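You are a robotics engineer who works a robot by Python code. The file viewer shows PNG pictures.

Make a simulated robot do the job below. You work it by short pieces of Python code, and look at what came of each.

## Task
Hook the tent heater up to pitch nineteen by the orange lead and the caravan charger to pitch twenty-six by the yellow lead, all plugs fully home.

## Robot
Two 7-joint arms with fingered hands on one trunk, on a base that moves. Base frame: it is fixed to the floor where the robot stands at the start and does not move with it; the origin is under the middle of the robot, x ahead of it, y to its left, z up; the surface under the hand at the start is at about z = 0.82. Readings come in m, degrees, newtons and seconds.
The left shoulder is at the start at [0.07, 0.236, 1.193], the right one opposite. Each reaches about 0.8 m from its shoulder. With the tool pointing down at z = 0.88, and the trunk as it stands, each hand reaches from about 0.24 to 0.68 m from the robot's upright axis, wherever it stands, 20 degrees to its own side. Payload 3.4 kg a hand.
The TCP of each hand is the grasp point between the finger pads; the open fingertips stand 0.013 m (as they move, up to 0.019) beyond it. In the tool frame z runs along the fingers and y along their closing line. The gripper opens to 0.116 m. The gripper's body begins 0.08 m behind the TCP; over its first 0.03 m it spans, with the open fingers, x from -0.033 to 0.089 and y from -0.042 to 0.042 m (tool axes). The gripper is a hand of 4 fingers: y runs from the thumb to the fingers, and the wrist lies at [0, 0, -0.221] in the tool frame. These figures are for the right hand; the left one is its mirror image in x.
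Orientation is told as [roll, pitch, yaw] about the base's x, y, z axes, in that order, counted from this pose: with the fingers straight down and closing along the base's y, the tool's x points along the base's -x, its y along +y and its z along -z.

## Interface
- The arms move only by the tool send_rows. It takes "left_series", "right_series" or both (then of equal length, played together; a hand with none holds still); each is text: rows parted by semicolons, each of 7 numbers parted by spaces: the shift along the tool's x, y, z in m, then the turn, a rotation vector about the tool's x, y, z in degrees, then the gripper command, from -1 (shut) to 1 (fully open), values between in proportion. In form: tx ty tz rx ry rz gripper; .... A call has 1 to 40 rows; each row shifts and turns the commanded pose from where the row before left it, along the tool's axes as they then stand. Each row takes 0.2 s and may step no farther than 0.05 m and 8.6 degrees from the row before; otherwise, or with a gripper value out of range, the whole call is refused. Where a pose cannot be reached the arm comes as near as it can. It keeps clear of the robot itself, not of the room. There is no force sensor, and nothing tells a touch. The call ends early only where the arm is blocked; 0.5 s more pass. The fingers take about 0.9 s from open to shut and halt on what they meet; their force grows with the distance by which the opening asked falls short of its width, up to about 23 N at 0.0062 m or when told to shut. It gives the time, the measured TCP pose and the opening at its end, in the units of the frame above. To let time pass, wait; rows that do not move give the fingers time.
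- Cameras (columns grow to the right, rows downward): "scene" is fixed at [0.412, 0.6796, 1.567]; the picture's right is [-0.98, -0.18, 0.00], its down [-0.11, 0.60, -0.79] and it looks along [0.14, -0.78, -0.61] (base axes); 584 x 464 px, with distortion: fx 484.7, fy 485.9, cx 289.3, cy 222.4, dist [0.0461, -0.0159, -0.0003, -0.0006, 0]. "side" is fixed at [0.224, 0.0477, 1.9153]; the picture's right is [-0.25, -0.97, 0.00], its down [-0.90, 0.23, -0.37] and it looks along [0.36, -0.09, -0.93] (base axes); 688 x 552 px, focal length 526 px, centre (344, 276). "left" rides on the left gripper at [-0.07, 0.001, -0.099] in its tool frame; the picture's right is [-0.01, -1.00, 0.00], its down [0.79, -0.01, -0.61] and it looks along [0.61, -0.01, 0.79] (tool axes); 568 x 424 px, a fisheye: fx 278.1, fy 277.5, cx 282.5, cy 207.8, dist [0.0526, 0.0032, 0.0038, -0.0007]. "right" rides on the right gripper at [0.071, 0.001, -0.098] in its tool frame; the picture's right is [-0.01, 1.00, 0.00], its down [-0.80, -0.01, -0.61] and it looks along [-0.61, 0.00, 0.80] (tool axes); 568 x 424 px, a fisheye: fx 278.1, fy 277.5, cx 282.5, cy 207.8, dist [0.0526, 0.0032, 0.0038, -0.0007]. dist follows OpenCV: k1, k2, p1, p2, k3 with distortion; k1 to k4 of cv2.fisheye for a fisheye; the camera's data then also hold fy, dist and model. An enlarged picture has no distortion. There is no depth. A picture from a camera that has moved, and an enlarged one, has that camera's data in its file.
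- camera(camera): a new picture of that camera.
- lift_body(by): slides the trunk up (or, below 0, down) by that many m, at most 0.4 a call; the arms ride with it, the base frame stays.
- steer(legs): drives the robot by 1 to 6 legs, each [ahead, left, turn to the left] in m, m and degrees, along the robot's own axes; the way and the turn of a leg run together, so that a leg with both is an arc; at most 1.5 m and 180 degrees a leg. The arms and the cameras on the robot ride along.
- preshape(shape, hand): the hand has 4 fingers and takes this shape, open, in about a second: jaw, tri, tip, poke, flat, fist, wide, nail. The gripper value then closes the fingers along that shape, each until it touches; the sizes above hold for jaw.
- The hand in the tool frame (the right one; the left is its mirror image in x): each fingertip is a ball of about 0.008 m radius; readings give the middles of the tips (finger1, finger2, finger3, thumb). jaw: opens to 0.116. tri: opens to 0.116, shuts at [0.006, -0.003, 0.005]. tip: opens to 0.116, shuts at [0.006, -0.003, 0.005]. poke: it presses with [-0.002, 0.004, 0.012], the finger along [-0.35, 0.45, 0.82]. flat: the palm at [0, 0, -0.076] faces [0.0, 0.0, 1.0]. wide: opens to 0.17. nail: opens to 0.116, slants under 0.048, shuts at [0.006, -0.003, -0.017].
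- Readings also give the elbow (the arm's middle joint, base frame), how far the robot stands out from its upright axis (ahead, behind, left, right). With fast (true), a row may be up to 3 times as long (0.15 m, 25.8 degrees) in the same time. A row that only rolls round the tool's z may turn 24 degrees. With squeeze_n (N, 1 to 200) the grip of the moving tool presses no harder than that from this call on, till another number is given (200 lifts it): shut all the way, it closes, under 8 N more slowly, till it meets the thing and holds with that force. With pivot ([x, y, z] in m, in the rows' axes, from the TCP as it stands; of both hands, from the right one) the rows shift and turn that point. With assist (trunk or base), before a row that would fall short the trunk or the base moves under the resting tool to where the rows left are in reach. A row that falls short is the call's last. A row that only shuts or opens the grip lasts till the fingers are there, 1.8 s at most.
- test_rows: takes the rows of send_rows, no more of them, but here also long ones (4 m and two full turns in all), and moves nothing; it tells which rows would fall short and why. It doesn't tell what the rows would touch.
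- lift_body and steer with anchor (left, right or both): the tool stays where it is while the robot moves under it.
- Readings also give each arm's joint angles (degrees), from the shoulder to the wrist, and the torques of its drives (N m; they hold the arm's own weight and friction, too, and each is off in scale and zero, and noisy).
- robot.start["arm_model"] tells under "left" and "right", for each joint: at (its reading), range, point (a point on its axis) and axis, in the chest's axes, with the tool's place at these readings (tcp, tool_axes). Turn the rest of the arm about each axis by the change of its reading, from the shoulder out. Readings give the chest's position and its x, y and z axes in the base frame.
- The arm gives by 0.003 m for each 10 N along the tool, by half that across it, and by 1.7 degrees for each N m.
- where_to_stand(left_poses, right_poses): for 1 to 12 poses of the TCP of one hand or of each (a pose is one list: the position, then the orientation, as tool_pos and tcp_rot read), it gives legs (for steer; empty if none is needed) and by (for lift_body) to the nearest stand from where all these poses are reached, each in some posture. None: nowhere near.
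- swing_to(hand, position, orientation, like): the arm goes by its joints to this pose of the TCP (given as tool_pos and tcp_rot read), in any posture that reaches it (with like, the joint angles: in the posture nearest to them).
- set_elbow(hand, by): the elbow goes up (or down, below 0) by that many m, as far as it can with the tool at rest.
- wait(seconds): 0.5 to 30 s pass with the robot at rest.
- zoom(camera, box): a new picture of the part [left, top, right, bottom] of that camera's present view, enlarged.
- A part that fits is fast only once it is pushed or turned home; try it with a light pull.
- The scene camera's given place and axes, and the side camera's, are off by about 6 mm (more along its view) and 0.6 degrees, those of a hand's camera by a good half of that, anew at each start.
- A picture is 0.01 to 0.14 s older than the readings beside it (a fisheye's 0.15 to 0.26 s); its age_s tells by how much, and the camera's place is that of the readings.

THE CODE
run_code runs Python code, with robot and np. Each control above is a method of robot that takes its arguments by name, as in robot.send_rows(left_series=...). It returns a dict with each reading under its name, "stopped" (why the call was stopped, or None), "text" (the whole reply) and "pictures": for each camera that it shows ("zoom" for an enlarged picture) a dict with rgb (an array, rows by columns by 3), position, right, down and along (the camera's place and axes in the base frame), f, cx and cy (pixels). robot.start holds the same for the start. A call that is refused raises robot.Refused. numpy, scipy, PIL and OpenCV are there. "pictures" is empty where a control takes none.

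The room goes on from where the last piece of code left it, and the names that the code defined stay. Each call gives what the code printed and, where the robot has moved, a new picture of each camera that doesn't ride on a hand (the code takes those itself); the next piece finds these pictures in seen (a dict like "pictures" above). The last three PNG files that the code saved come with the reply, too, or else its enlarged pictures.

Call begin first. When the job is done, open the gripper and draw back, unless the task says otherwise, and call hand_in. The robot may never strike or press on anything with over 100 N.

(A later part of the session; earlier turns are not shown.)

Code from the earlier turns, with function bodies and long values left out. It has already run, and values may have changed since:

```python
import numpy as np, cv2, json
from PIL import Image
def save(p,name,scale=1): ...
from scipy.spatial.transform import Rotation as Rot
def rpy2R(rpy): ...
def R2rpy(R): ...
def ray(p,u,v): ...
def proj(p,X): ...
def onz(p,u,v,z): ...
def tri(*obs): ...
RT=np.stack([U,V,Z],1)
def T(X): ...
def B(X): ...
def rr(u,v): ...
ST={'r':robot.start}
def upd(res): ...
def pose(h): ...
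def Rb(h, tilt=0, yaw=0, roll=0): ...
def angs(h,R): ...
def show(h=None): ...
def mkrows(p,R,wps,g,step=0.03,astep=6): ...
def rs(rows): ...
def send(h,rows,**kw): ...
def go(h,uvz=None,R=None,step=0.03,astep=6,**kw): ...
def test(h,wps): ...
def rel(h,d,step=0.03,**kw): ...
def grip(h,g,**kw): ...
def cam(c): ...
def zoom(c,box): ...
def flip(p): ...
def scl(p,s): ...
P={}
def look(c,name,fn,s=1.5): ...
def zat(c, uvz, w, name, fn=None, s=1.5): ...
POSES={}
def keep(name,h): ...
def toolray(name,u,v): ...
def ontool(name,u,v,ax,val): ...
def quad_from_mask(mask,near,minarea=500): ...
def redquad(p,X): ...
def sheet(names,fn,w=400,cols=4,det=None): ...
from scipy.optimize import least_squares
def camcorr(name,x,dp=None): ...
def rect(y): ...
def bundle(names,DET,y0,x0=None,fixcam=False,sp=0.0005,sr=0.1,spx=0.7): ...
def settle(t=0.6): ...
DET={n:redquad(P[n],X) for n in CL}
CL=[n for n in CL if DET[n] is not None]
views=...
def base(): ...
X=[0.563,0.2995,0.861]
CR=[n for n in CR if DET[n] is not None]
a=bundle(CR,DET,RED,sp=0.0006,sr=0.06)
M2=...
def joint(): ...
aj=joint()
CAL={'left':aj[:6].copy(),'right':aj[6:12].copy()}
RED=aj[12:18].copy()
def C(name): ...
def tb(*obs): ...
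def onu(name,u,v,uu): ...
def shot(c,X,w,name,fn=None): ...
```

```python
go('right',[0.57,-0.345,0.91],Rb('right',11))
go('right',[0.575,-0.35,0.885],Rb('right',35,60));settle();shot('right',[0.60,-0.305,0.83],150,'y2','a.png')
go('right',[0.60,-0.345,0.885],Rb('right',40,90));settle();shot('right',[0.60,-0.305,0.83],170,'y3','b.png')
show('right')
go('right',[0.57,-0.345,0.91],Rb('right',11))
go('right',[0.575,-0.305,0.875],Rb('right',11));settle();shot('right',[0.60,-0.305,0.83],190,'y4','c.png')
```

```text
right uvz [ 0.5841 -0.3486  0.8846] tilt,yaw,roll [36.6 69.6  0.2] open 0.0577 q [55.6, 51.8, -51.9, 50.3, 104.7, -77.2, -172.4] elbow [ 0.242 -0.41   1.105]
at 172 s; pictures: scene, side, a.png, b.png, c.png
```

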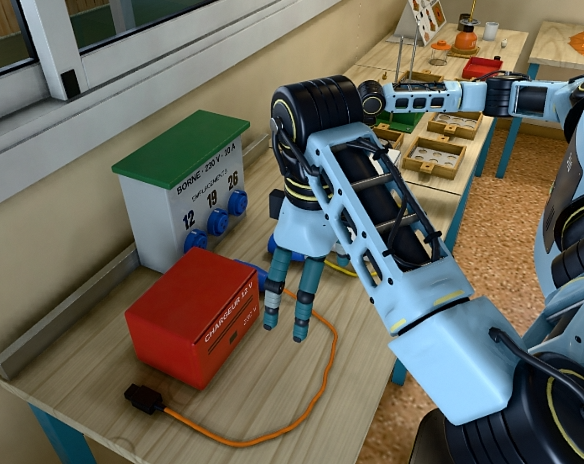

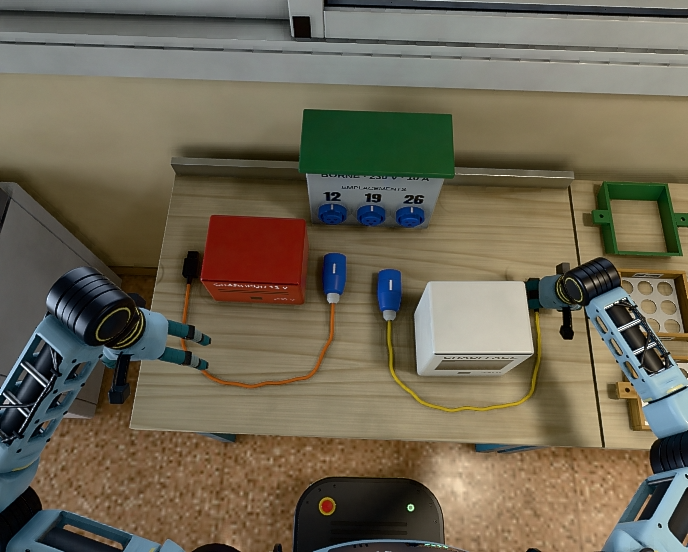

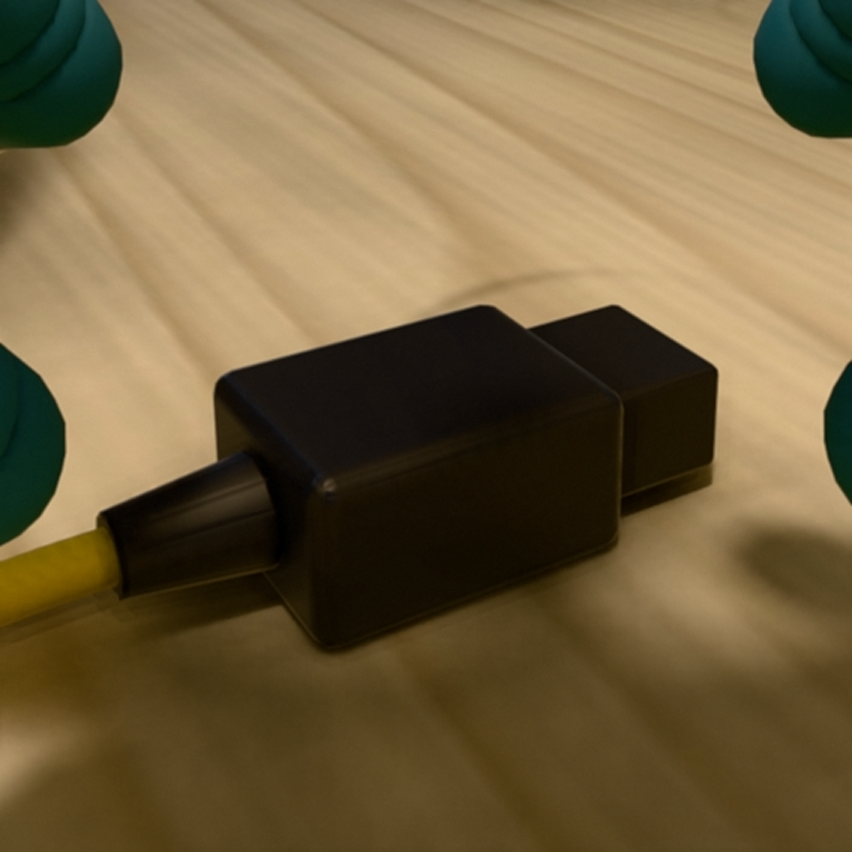

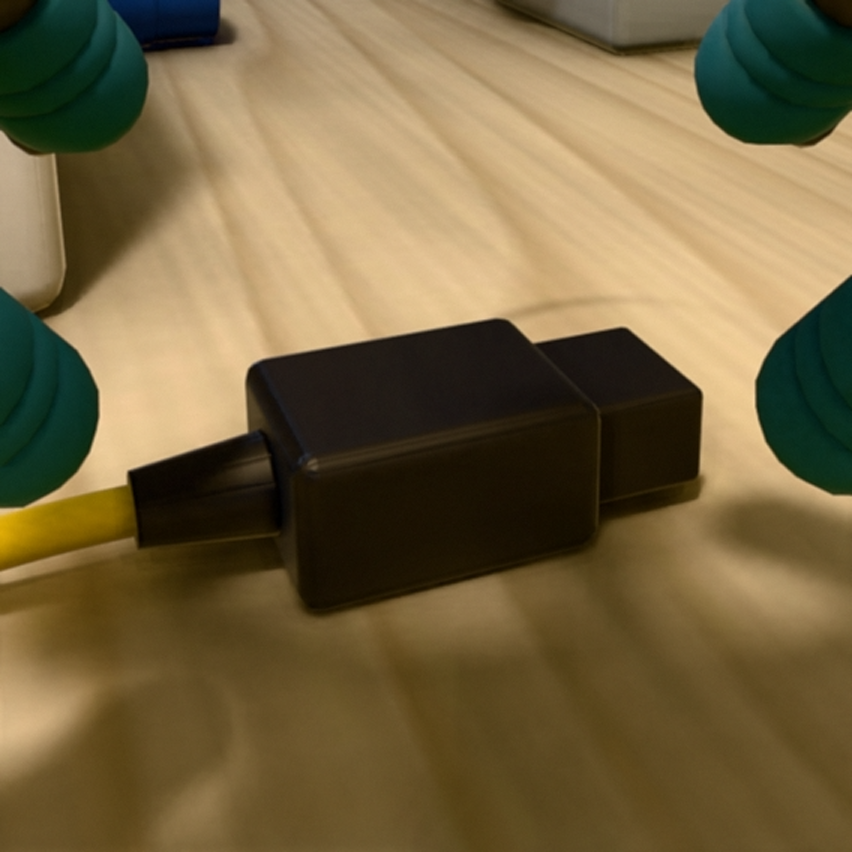

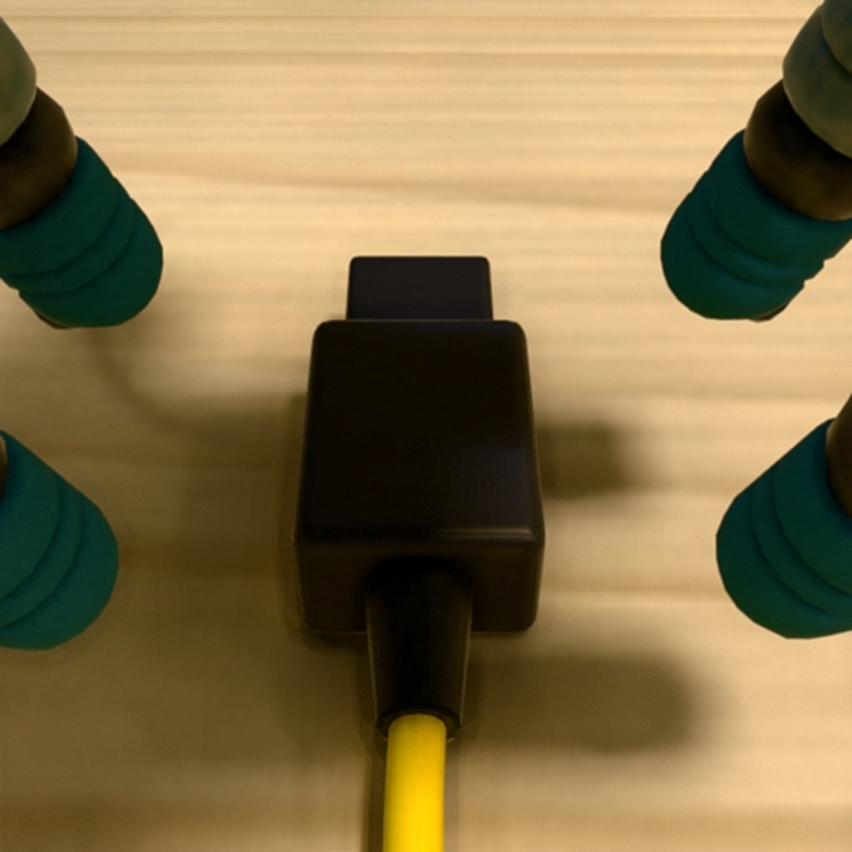

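```python
_go=go
def go(h,uvz=None,R=None,step=0.03,astep=6,**kw):
    res=_go(h,uvz,R,step,astep,**kw);p,Rc=pose(h)
    e=0 if uvz is None else np.linalg.norm(T(p)-uvz);ea=0 if R is None else np.degrees(Rot.from_matrix(Rc.T@R).magnitude())
    if e>0.008 or ea>2: 
        print('!! off target',h,round(e,4),round(ea,1),[l for l in res['text'].split('\n') if 'short' in l or 'block' in l]);raise RuntimeError('off target')
    return res
from scipy.spatial import ConvexHull
from scipy.ndimage import map_coordinates
def fib(n):
    i=np.arange(n)+.5;z=1-2*i/n;a=i*np.pi*(3-5**.5);r=np.sqrt(1-z*z);return np.stack([r*np.cos(a),r*np.sin(a),z],1)
SPH=np.vstack([fib(150),np.eye(3),-np.eye(3)])
def rbox(x0,x1,w,h,r):
    s=np.where(SPH>=0,1,-1)
    s2=np.where(SPH>0,1,-1)
    out=[]
    for ss in (s,s2):
        out.append(np.array([(x0+x1)/2,0,0])+ss*np.array([(x1-x0)/2-r,w/2-r,h/2-r])+SPH*r)
    return np.vstack(out)
def ring(x,r,n=48):
    t=np.arange(n)*2*np.pi/n;return np.stack([np.full(n,x),r*np.cos(t),r*np.sin(t)],1)
def iec(d):
    L,W,H,l,w,h,tl,r0,r1,rb,rn=d
    return [rbox(-L,0,W,H,rb),rbox(-0.003,l,w,h,rn),np.vstack([ring(-L,r0),ring(-L-tl,r1)])]
D_IEC=np.array([0.040,0.032,0.022,0.018,0.023,0.015,0.019,0.0065,0.0045,0.002,0.001])
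def Rp(yaw,pitch,roll): return Rot.from_euler('ZYX',[yaw,-pitch,roll],degrees=True).as_matrix()   # pitch>0: nose up
def place(parts,q): 
    R=Rp(*q[3:6]);return [B(p@R.T+q[:3]) for p in parts]
def outline(cm,parts,ds=8):
    uv=[proj(cm,p) for p in parts];hl=[ConvexHull(u).vertices for u in uv];S=[]
    polys=[u[h].astype(np.float32) for u,h in zip(uv,hl)]
    for k,(u,h) in enumerate(zip(uv,hl)):
        acc=0;m=u[h].mean(0)
        for i,j in zip(h,np.roll(h,-1)):
            e=u[j]-u[i];L=np.linalg.norm(e)
            if L<1e-6: continue
            n=np.array([e[1],-e[0]])/L;n*=np.sign(n@(u[i]-m))
            while acc<L:
                t=acc/L;pt=u[i]+t*e
                if all(cv2.pointPolygonTest(polys[kk],(float(pt[0]),float(pt[1])),True)<-4 for kk in range(len(uv)) if kk!=k): S.append((k,i,j,t,n[0],n[1],pt[0],pt[1]))
                acc+=ds
            acc-=L
    return np.array(S)
def feat_dark(rgb): 
    g=cv2.GaussianBlur(rgb.astype(np.float32),(0,0),1.2);return np.sqrt(g.max(2))*10
def search(F,S,rad,thr):
    ts=np.arange(-rad,rad+.01,0.5);pts=S[:,None,6:8]+ts[None,:,None]*S[:,None,4:6]
    val=map_coordinates(F,[pts[...,1],pts[...,0]],order=1,mode='nearest');g=np.gradient(val,0.5,axis=1)
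    k=(g*np.exp(-(ts/rad)**2*0.7)).argmax(1);i=np.arange(len(S));H,W=F.shape
    ok=(g[i,k]>thr)&(k>0)&(k<len(ts)-1)&(S[:,6]>5)&(S[:,6]<W-5)&(S[:,7]>5)&(S[:,7]<H-5)
    return pts[i,k],ok
def fitmodel(names,model,d0,q0,feat,freed=(),qsig=(1,1,1,90,90,90),rads=(25,15,8,5,4),thr=1.5,sp=0.0006,mask=None,cams=None):
    cams=cams or [C(n) for n in names];Fs=[feat(c['rgb']) for c in cams];n=len(cams);freed=list(freed)
    a=np.r_[q0,np.array(d0)[freed],np.zeros(3*n)];nf=len(freed)
    def unpack(a):
        d=np.array(d0,float);d[freed]=a[6:6+nf];return a[:6],d,a[6+nf:].reshape(n,3)
    for rad in rads:
        q,d,off=unpack(a);parts=place(model(d),q);obs=[]
        for c,F,o in zip(cams,Fs,off):
            S=outline(c,[p+o for p in parts]);pt,ok=search(F,S,rad,thr)
            if mask is not None: ok&=mask(c,S,pt)
            obs.append((S[ok],pt[ok]))
        offs=np.cumsum([0]+[len(p) for p in parts])
        def f(a):
            q,d,off=unpack(a);A=np.vstack(place(model(d),q));r=[]
            for c,(S,pt),o in zip(cams,obs,off):
                k=S[:,0].astype(int);i=offs[k]+S[:,1].astype(int);j=offs[k]+S[:,2].astype(int)
                ui=proj(c,A[i]+o);uj=proj(c,A[j]+o);e=((ui+(uj-ui)*S[:,3:4]-pt)*S[:,4:6]).sum(1)
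                s_=max(rad/5,0.8);r.append(np.sign(e)*np.sqrt(np.log1p((e/s_)**2))*0.7)
            r.append(off.ravel()/(sp if n>1 else 1e-6));r.append((q-q0)/np.array(qsig))
            return np.concatenate(r)
        s=least_squares(f,a,x_scale=np.r_[[1e-3]*3,[1]*3,[1e-3]*(nf+3*n)],max_nfev=30);a=s.x
    q,d,off=unpack(a)
    try: sd_=np.sqrt(np.diag(np.linalg.inv(s.jac.T@s.jac)))[:6]
    except: sd_=None
    ims=[]
    for c,o,(S,pt) in zip(cams,off,obs):
        im=np.clip(255*(c['rgb']/255.)**0.7,0,255).astype(np.uint8).copy()
        for r in outline(c,[p+o for p in place(model(d),q)],4): cv2.circle(im,(int(round(r[6])),int(round(r[7]))),1,(0,255,0),-1)
        for r in pt: cv2.circle(im,(int(round(r[0])),int(round(r[1]))),1,(255,0,255),-1)
        ims.append(im)
    return dict(q=q,d=d,off=T(off),sd=sd_,ims=ims,cost=s.cost,n=[len(o[0]) for o in obs])
def tile(ims,fn,cols=2,w=640):
    t=[cv2.resize(i,(w,int(w*ims[0].shape[0]/ims[0].shape[1])),interpolation=cv2.INTER_AREA) for i in ims]
    while len(t)%cols: t.append(np.zeros_like(t[0]))
    Image.fromarray(np.vstack([np.hstack(t[i:i+cols]) for i in range(0,len(t),cols)])).save(fn)
F=fitmodel(['y1','y2','y3','y4','Rz2'],iec,D_IEC,np.array([0.619,-0.305,0.831,-1,0,0]),feat_dark,freed=range(11),qsig=(1,1,1,90,1,1),rads=(35,25,15,8,5,4))
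print({k:v for k,v in F.items() if k!='ims'});tile(F['ims'],'a.png',3,560)
```

```text
{'q': array([ 0.6202, -0.3055,  0.8279, -0.4803, -1.3002,  0.1305]), 'd': array([ 0.0419,  0.0318,  0.0228,  0.0166,  0.0208,  0.0147,  0.0163,  0.0066,  0.005 ,  0.0028, -0.001 ]), 'off': array([[ 0.0002,  0.0006, -0.0004],
       [-0.0002, -0.0004,  0.0006],
       [ 0.0001, -0.0005,  0.0006],
       [-0.0007,  0.0001, -0.0001],
       [ 0.0007,  0.0002, -0.0006]]), 'sd': array([0.0004, 0.0003, 0.0005, 0.034 , 0.0484, 0.1316]), 'cost': np.float64(113.15344587415834), 'n': [135, 193, 169, 156, 177]}
at 172 s; pictures: a.png
```

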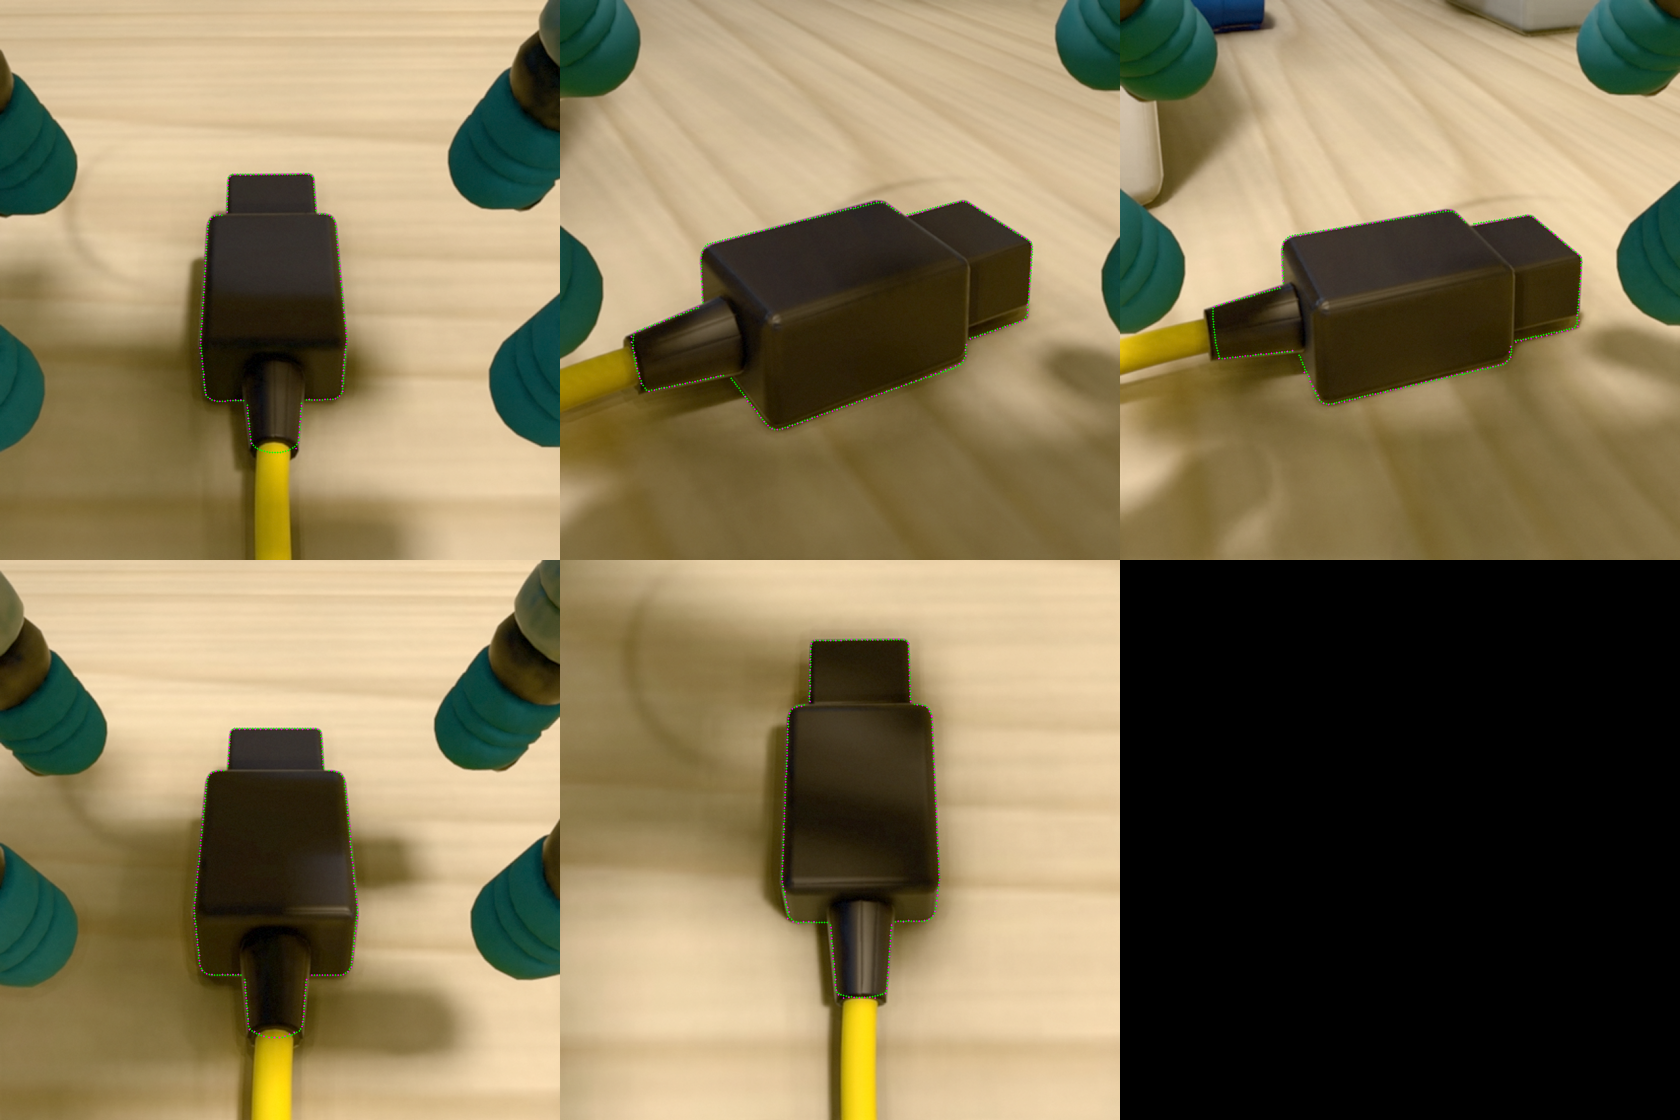

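```python
D_IEC=np.array([0.042,0.032,0.022,0.018,0.022,0.014,0.018,0.0066,0.0048,0.0028,0.001])
def mk(c,S,pt):   # drop the tail's end, where the cord leaves
    return ~((S[:,0]==2)&(S[:,1]>=48)&(S[:,2]>=48))
F=fitmodel(['y1','y2','y3','y4','Rz2'],iec,D_IEC,np.array([0.620,-0.3055,0.829,-0.5,0,0]),feat_dark,freed=[0,1,2,3,4,5,7,8,9],qsig=(1,1,1,90,0.01,0.01),rads=(15,8,5,4),mask=mk)
print({k:v for k,v in F.items() if k!='ims'});tile(F['ims'][1:3],'a.png',2,850)
# fingertip centres as the corrected camera sees them
def tipc(name,u,v,x):
    h,p,R=POSES[name];o,d=ray(C(name),u,v);o=R.T@(o-p);d=R.T@d;return o+d*(x-o[0])/d[0]
for uv,x in [((100,266),-0.019),((724,257),-0.019),((35,566),0.019),((800,555),0.019)]: print(tipc('y4',*uv,x))
print(ST['r']['right_fingertips'])
```

```text
{'q': array([ 0.6198, -0.3054,  0.8285, -0.5243, -0.0047, -0.    ]), 'd': array([0.0415, 0.0318, 0.0227, 0.0182, 0.0227, 0.0155, 0.018 , 0.0066, 0.0048, 0.0027, 0.001 ]), 'off': array([[ 0.0002,  0.0005, -0.0005],
       [-0.0001, -0.0002,  0.0005],
       [ 0.0001, -0.0004,  0.0005],
       [-0.0009, -0.    , -0.    ],
       [ 0.0006,  0.0001, -0.0005]]), 'sd': array([0.0004, 0.0003, 0.0005, 0.0275, 0.0099, 0.01  ]), 'cost': np.float64(96.71727185572153), 'n': [137, 180, 160, 150, 171]}
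[-0.019   0.0384  0.0086]
[-0.019  -0.0359  0.0083]
[0.019  0.039  0.0083]
[ 0.019  -0.0368  0.0082]
[[0.0192, 0.0366, 0.0053], [-0.019, 0.0372, 0.0045], [-0.0187, -0.0366, 0.005], [0.0191, -0.0366, 0.005]]
at 172 s; pictures: a.png
```

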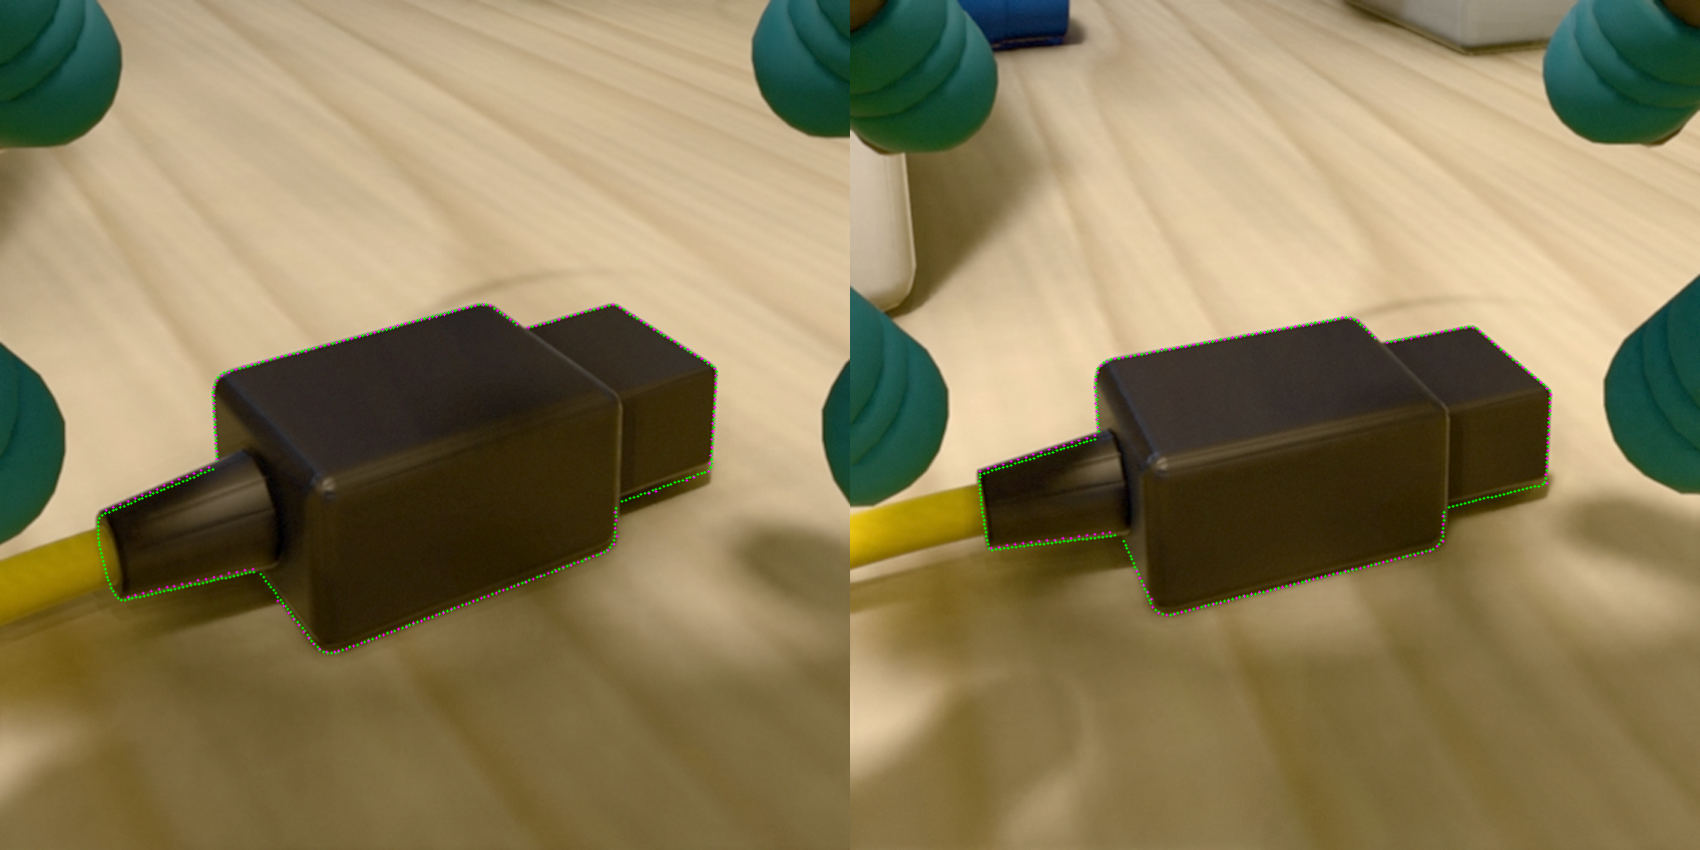

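```python
D_IEC=np.array([0.0416,0.0318,0.0222,0.0182,0.0227,0.0150,0.018,0.0066,0.0048,0.0027,0.001])
def gval(op): return op/0.058-1+0.012
grip('right',gval(0.048))
go('right',[0.5854,-0.3055,0.850],Rb('right',11,-0.5),step=0.01);settle();show('right')
go('right',[0.5854,-0.3055,0.838],Rb('right',11,-0.5),step=0.005);settle();show('right')
print(ST['r']['right_joint torques'],ST['r']['right_fingertips'])
shot('right',[0.598,-0.305,0.83],220,'y5','a.png')
zat('side',[0.59,-0.305,0.85],110,'t','b.png')
F=fitmodel(['y5'],iec,D_IEC,np.array([0.620,-0.3055,0.829,-0.5,0,0]),feat_dark,qsig=(1,1,1,90,0.01,0.01),rads=(25,15,8,5,4),mask=mk)
print({k:v for k,v in F.items() if k!='ims'});tile(F['ims'],'a.png',1,850)
```

```text
right uvz [ 0.5872 -0.3026  0.8489] tilt,yaw,roll [10.8 -0.5  0.4] open 0.0487 q [59.4, 48.5, -65.7, 74.5, 66.7, -75.1, -65.4] elbow [ 0.254 -0.4    1.103]
right uvz [ 0.586  -0.3065  0.8398] tilt,yaw,roll [11.  -0.6  0. ] open 0.0487 q [58.3, 48.7, -66.0, 74.3, 66.1, -73.7, -65.5] elbow [ 0.255 -0.399  1.099]
[12.53, 3.5, 5.86, 1.82, 0.0, 0.18, -0.02] [[0.0193, 0.0318, 0.0035], [-0.0184, 0.032, 0.005], [-0.0189, -0.0316, 0.0048], [0.0189, -0.0332, 0.0047]]
{'q': array([ 0.6209, -0.3062,  0.8293, -0.4531, -0.0003, -0.0005]), 'd': array([0.0416, 0.0318, 0.0222, 0.0182, 0.0227, 0.015 , 0.018 , 0.0066, 0.0048, 0.0027, 0.001 ]), 'off': array([[-0.,  0.,  0.]]), 'sd': array([0.0001, 0.    , 0.0001, 0.0454, 0.01  , 0.01  ]), 'cost': np.float64(9.462094638523482), 'n': [150]}
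at 177 s; pictures: scene, side, b.png, a.png
```

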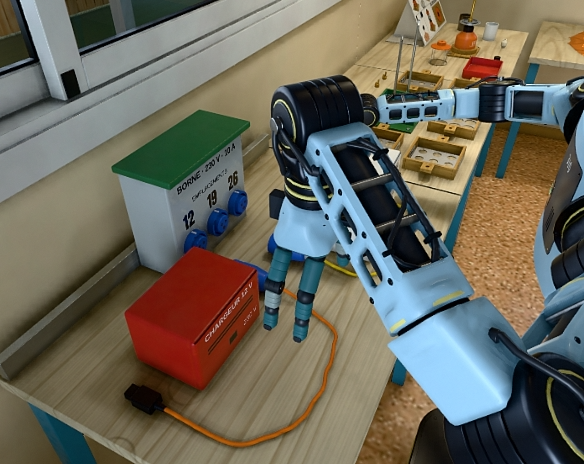

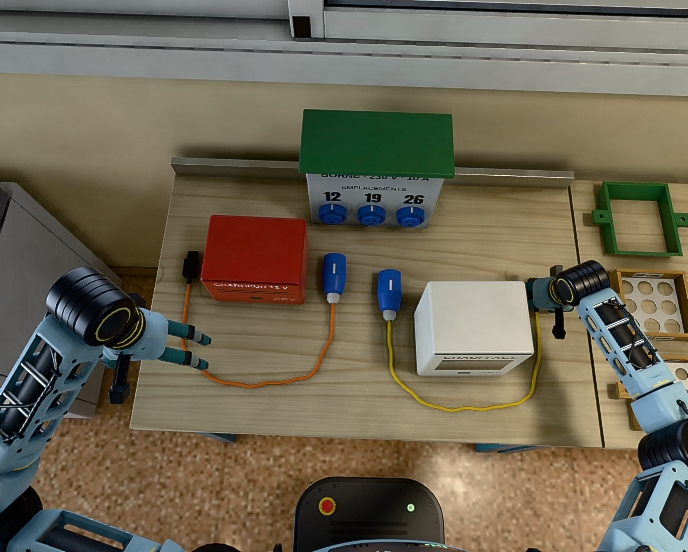

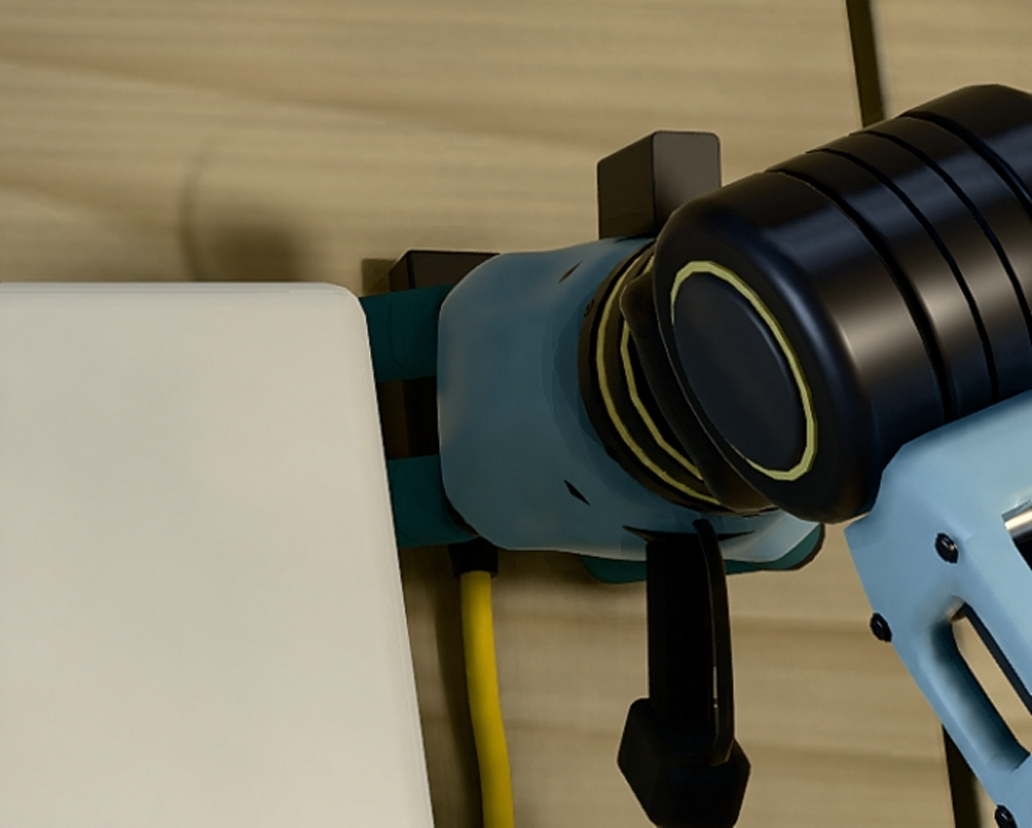

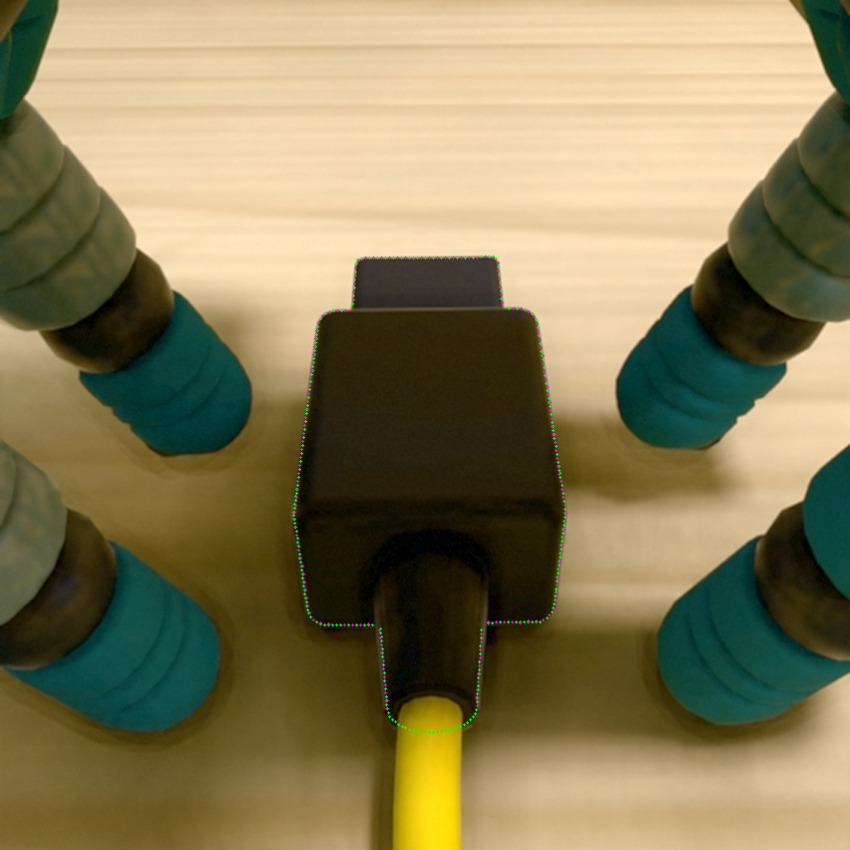

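```python
def tips_in(name,q,pts):
    h,p,R=POSES[name];s=-1 if h=='right' else 1
    for uv,x in zip(pts,[s*.019,s*.019,-s*.019,-s*.019]):
        t=tipc(name,*uv,x);print(t,'->',Rp(*q[3:]).T@(T(p+R@t)-q[:3]))
tips_in('y5',F['q'],[(196,400),(671,392),(146,657),(730,650)])
rel('right',[0,0.0003,-0.0015]);settle()
res=grip('right',gval(0.034));settle();print(res['right_opening'],res['right_fingertips'])
shot('right',[0.598,-0.305,0.83],220,'y6','a.png')
res=grip('right',-1,squeeze_n=8);settle();print(res['right_opening'],res['right_fingertips'])
shot('right',[0.598,-0.305,0.83],220,'y7','b.png');show('right')
```

```text
[-0.019   0.0325  0.0089] -> [-0.0145  0.0319  0.0055]
[-0.019  -0.0324  0.0081] -> [-0.0148 -0.033   0.0062]
[0.019  0.0327 0.0075] -> [-0.0521  0.0322 -0.0005]
[ 0.019  -0.0332  0.0075] -> [-0.0522 -0.0337 -0.0004]
0.0344 [[0.0187, 0.0254, 0.0051], [-0.0195, 0.0268, 0.005], [-0.0188, -0.0272, 0.0051], [0.0196, -0.0265, 0.0058]]
0.0143 [[0.0183, 0.0144, 0.0054], [-0.0195, 0.0222, 0.0048], [-0.0191, -0.0249, 0.005], [0.0187, -0.0123, 0.0038]]
right uvz [ 0.5842 -0.3061  0.8379] tilt,yaw,roll [10.9 -0.6  0.1] open 0.014 q [58.2, 48.6, -66.0, 74.2, 66.0, -73.6, -65.4] elbow [ 0.254 -0.4    1.1  ]
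at 182 s; pictures: scene, side, a.png, b.png
```

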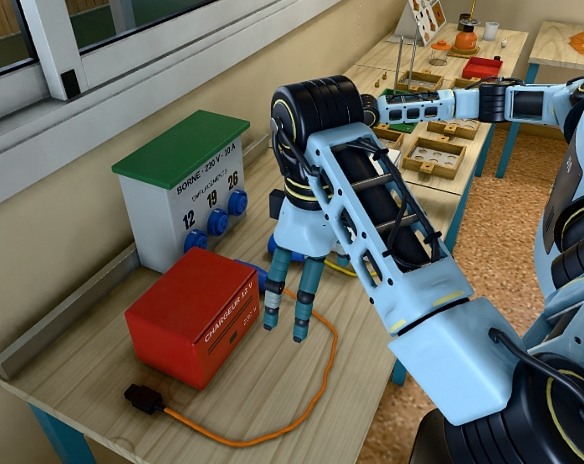

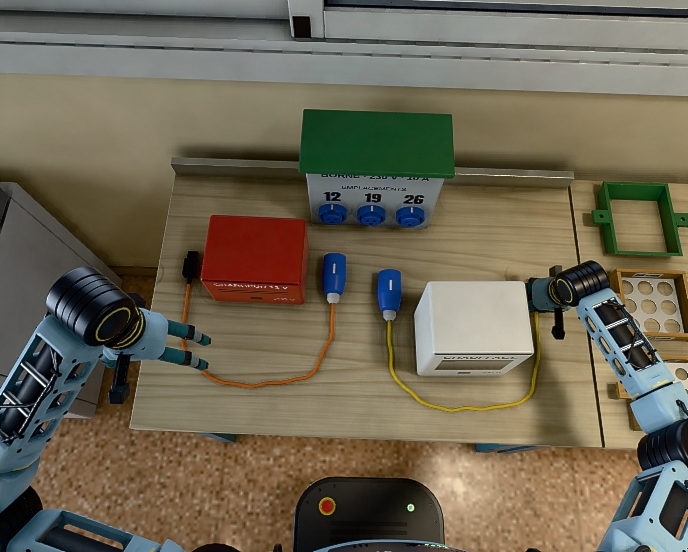

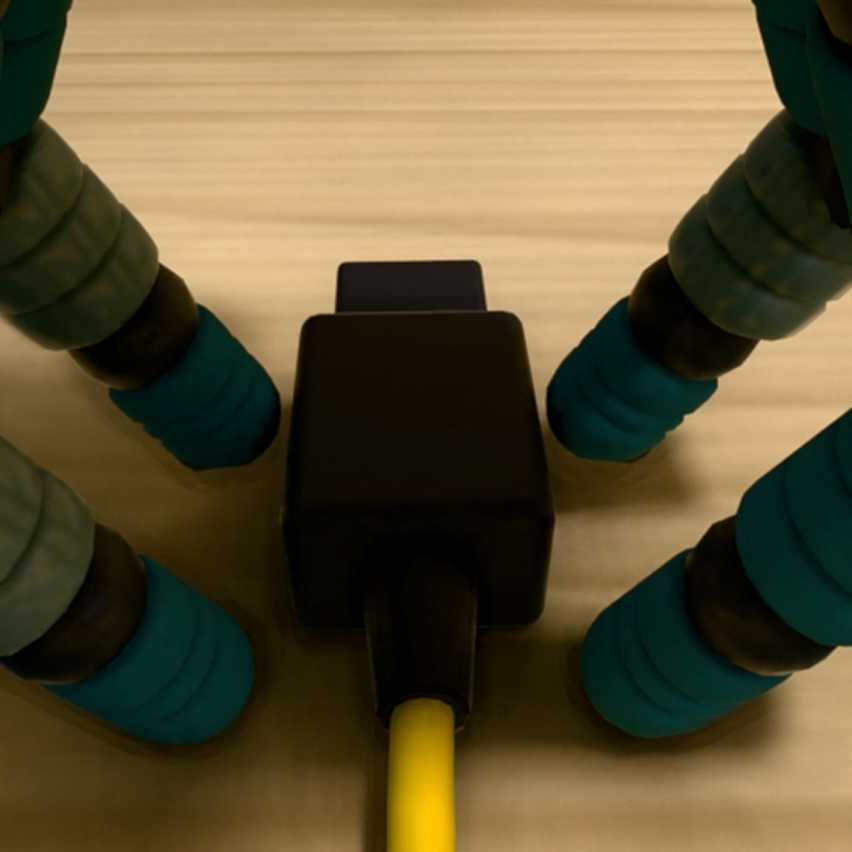

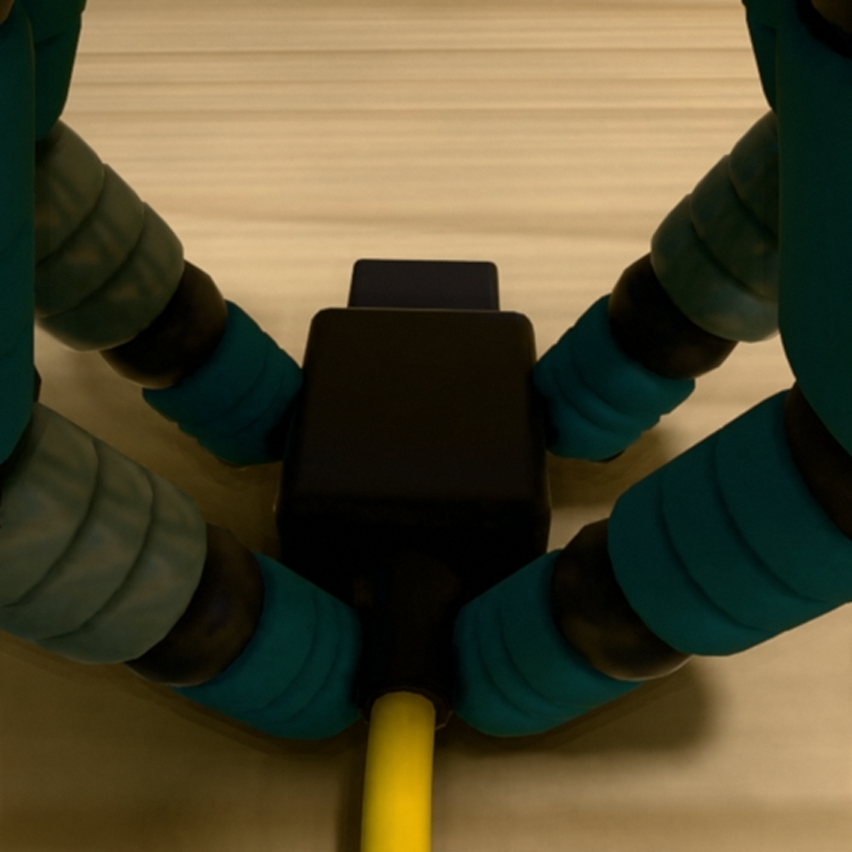

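```python
res=grip('right',-1,squeeze_n=200);settle();print(res['right_opening'],res['right_fingertips'])
rel('right',[0,0,0.04],step=0.008);settle();show('right');print(ST['r']['right_fingertips'])
shot('right',T(pose('right')[0])+[0.013,0,-0.008],220,'y8','a.png')
def mk2(c,S,pt):
    # only the nose and the body's edges that stand against a bright, non-teal ground
    o=pt+S[:,4:6]*6;H,W=c['rgb'].shape[:2]
    col=c['rgb'][np.clip(o[:,1].astype(int),0,H-1),np.clip(o[:,0].astype(int),0,W-1)].astype(int)
    return (S[:,0]<2)&(col[:,0]>col[:,1]-3)&(col.max(1)>45)
F=fitmodel(['y8'],iec,D_IEC,np.array([0.6205,-0.3062,0.869,-3,0,0]),feat_dark,qsig=(1,1,1,90,3,3),rads=(30,15,8,5,4),mask=mk2)
print({k:v for k,v in F.items() if k!='ims'});tile(F['ims'],'a.png',1,850)
```

```text
0.0147 [[0.019, 0.0115, 0.0038], [-0.0188, 0.0211, 0.0045], [-0.0191, -0.0212, 0.0038], [0.0193, -0.0093, 0.0041]]
right uvz [ 0.5837 -0.306   0.8776] tilt,yaw,roll [10.9 -0.6  0.1] open 0.0148 q [61.0, 50.7, -64.2, 78.2, 67.2, -78.7, -64.6] elbow [ 0.252 -0.406  1.113]
[[0.019, 0.0115, 0.0038], [-0.0188, 0.0211, 0.0045], [-0.0191, -0.0212, 0.0038], [0.0193, -0.0093, 0.0041]]
{'q': array([ 0.6198, -0.3078,  0.8694, -3.2217, -1.7914, -0.0055]), 'd': array([0.0416, 0.0318, 0.0222, 0.0182, 0.0227, 0.015 , 0.018 , 0.0066, 0.0048, 0.0027, 0.001 ]), 'off': array([[-0.,  0.,  0.]]), 'sd': array([0.0002, 0.    , 0.0001, 0.0671, 0.1897, 0.2873]), 'cost': np.float64(1.2515899931004209), 'n': [72]}
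at 185 s; pictures: scene, side, a.png
```

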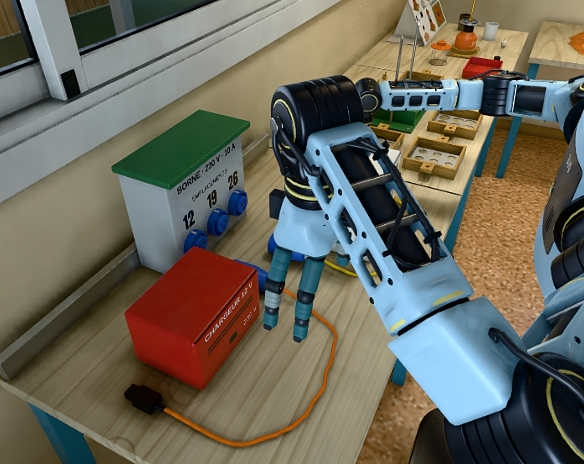

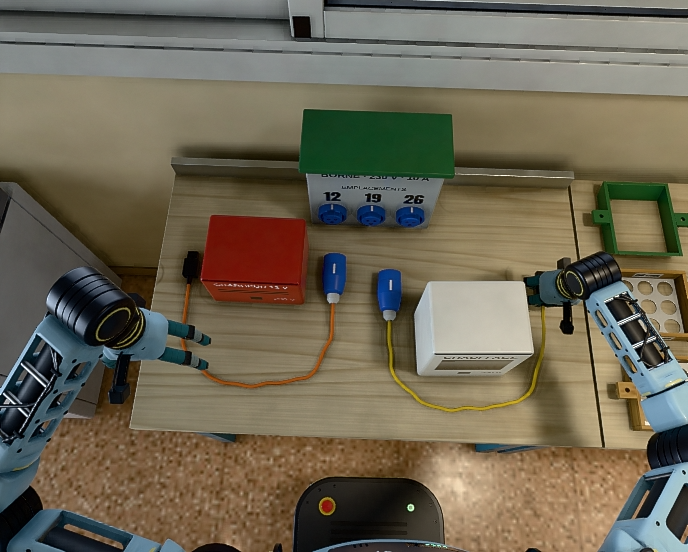

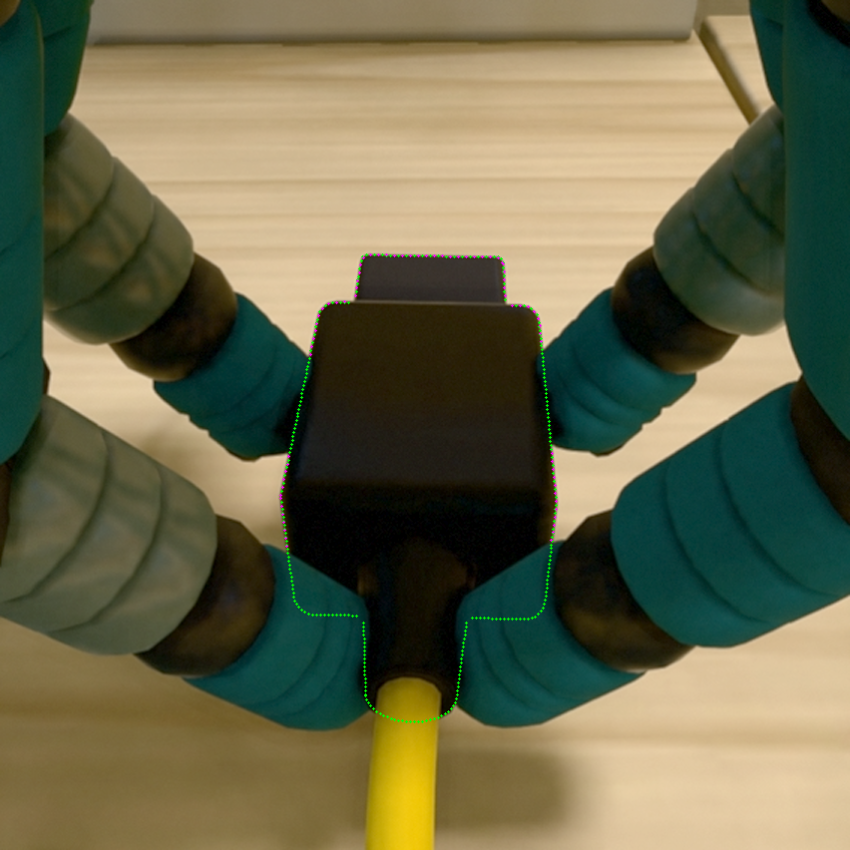

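```python
HQ={}
def inhand(name,q):
    h,p,R=POSES[name];return R.T@(B(q[:3])-p),R.T@RT@Rp(*q[3:])
def predq(h,ih):
    p,R=pose(h);M=RT.T@R@ih[1];y,pi,ro=Rot.from_matrix(M).as_euler('ZYX',degrees=True)
    return np.r_[T(p+R@ih[0]),y,-pi,ro]
HQ['right']=inhand('y8',F['q'])
print(test('right',[([0.52,-0.31,0.98],Rb('right',11)),([0.39,-0.31,1.06],Rb('right',11))]))
go('right',[0.52,-0.31,0.98],Rb('right',11),step=0.015)
go('right',[0.39,-0.31,1.06],Rb('right',11),step=0.015);settle();show('right')
```

```text
every row is in reach
right fingertips at the last pose, as now bent (base frame): [[0.277, -0.388, 1.053], [0.315, -0.389, 1.06], [0.303, -0.431, 1.06], [0.271, -0.408, 1.053]]
right uvz [ 0.3914 -0.3108  1.0579] tilt,yaw,roll [10.9  0.2 -0.1] open 0.0137 q [65.3, 89.0, -48.1, 129.2, 93.3, -95.3, -49.4] elbow [ 0.113 -0.486  1.202]
at 191 s; pictures: scene, side
```

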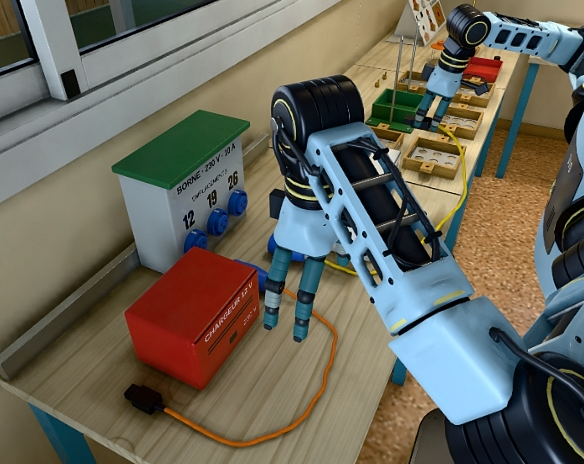

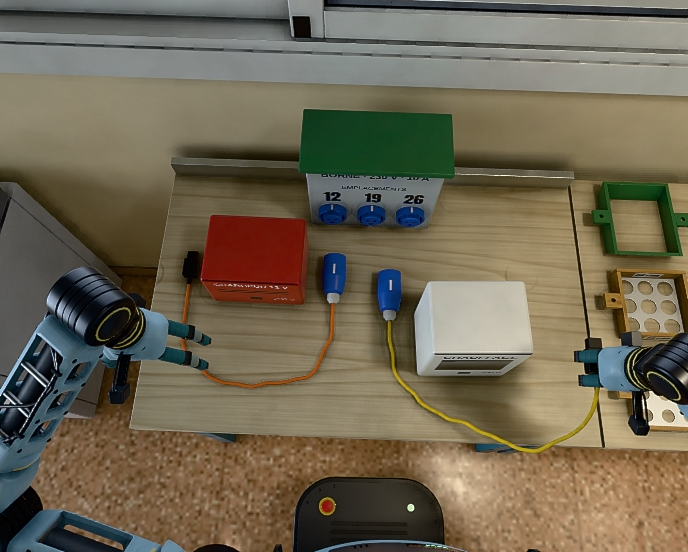

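```python
upd(robot.steer(legs=[[0,0.10,0]]))
upd(robot.lift_body(by=0.10))
upd(robot.steer(legs=[[0,0.16,-0.7]]));settle();print(base());show()
```

```text
(array([0.    , 0.2842]), 0.09999999999999964)
left uvz [0.3785 0.643  1.2503] tilt,yaw,roll [0.4 0.  0.1] open 0.1149 q [116.3, 78.0, -86.0, 111.0, 106.6, -115.0, -53.3] elbow [0.14  0.786 1.334]
right uvz [ 0.384  -0.0505  1.1586] tilt,yaw,roll [10.8 -0.3 -0.1] open 0.0137 q [65.7, 88.9, -48.5, 129.2, 93.3, -95.4, -49.4] elbow [ 0.106 -0.223  1.303]
at 198 s; pictures: scene, side
```

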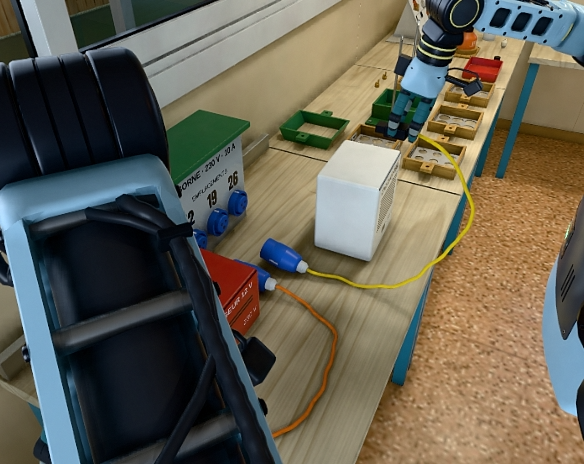

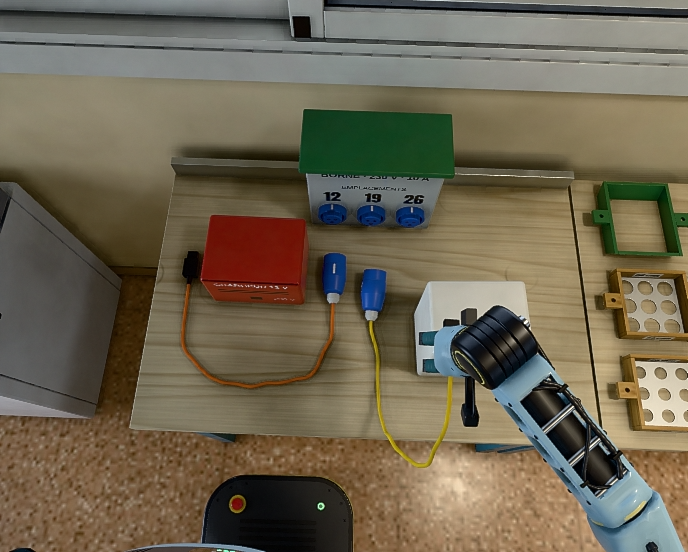

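```python
upd(robot.steer(legs=[[0,-0.16,0]]))
upd(robot.lift_body(by=-0.10))
upd(robot.steer(legs=[[0,-0.10,0]]));settle();print(base())
go('right',[0.50,-0.315,0.98],Rb('right',11),step=0.015);settle();show()
zat('side',[0.59,0.07,0.85],120,'t','a.png')
```

```text
(array([-0.0032,  0.0261]), 0.5)
left uvz [0.3803 0.3843 1.1503] tilt,yaw,roll [0.4 0.1 0.1] open 0.1149 q [116.3, 78.0, -85.9, 111.0, 106.6, -115.1, -53.3] elbow [0.141 0.525 1.237]
right uvz [ 0.5011 -0.3162  0.9784] tilt,yaw,roll [10.8 -0.2 -0.1] open 0.0143 q [61.0, 67.9, -55.3, 104.3, 75.5, -90.5, -57.7] elbow [ 0.189 -0.453  1.151]
at 207 s; pictures: scene, side, a.png
```

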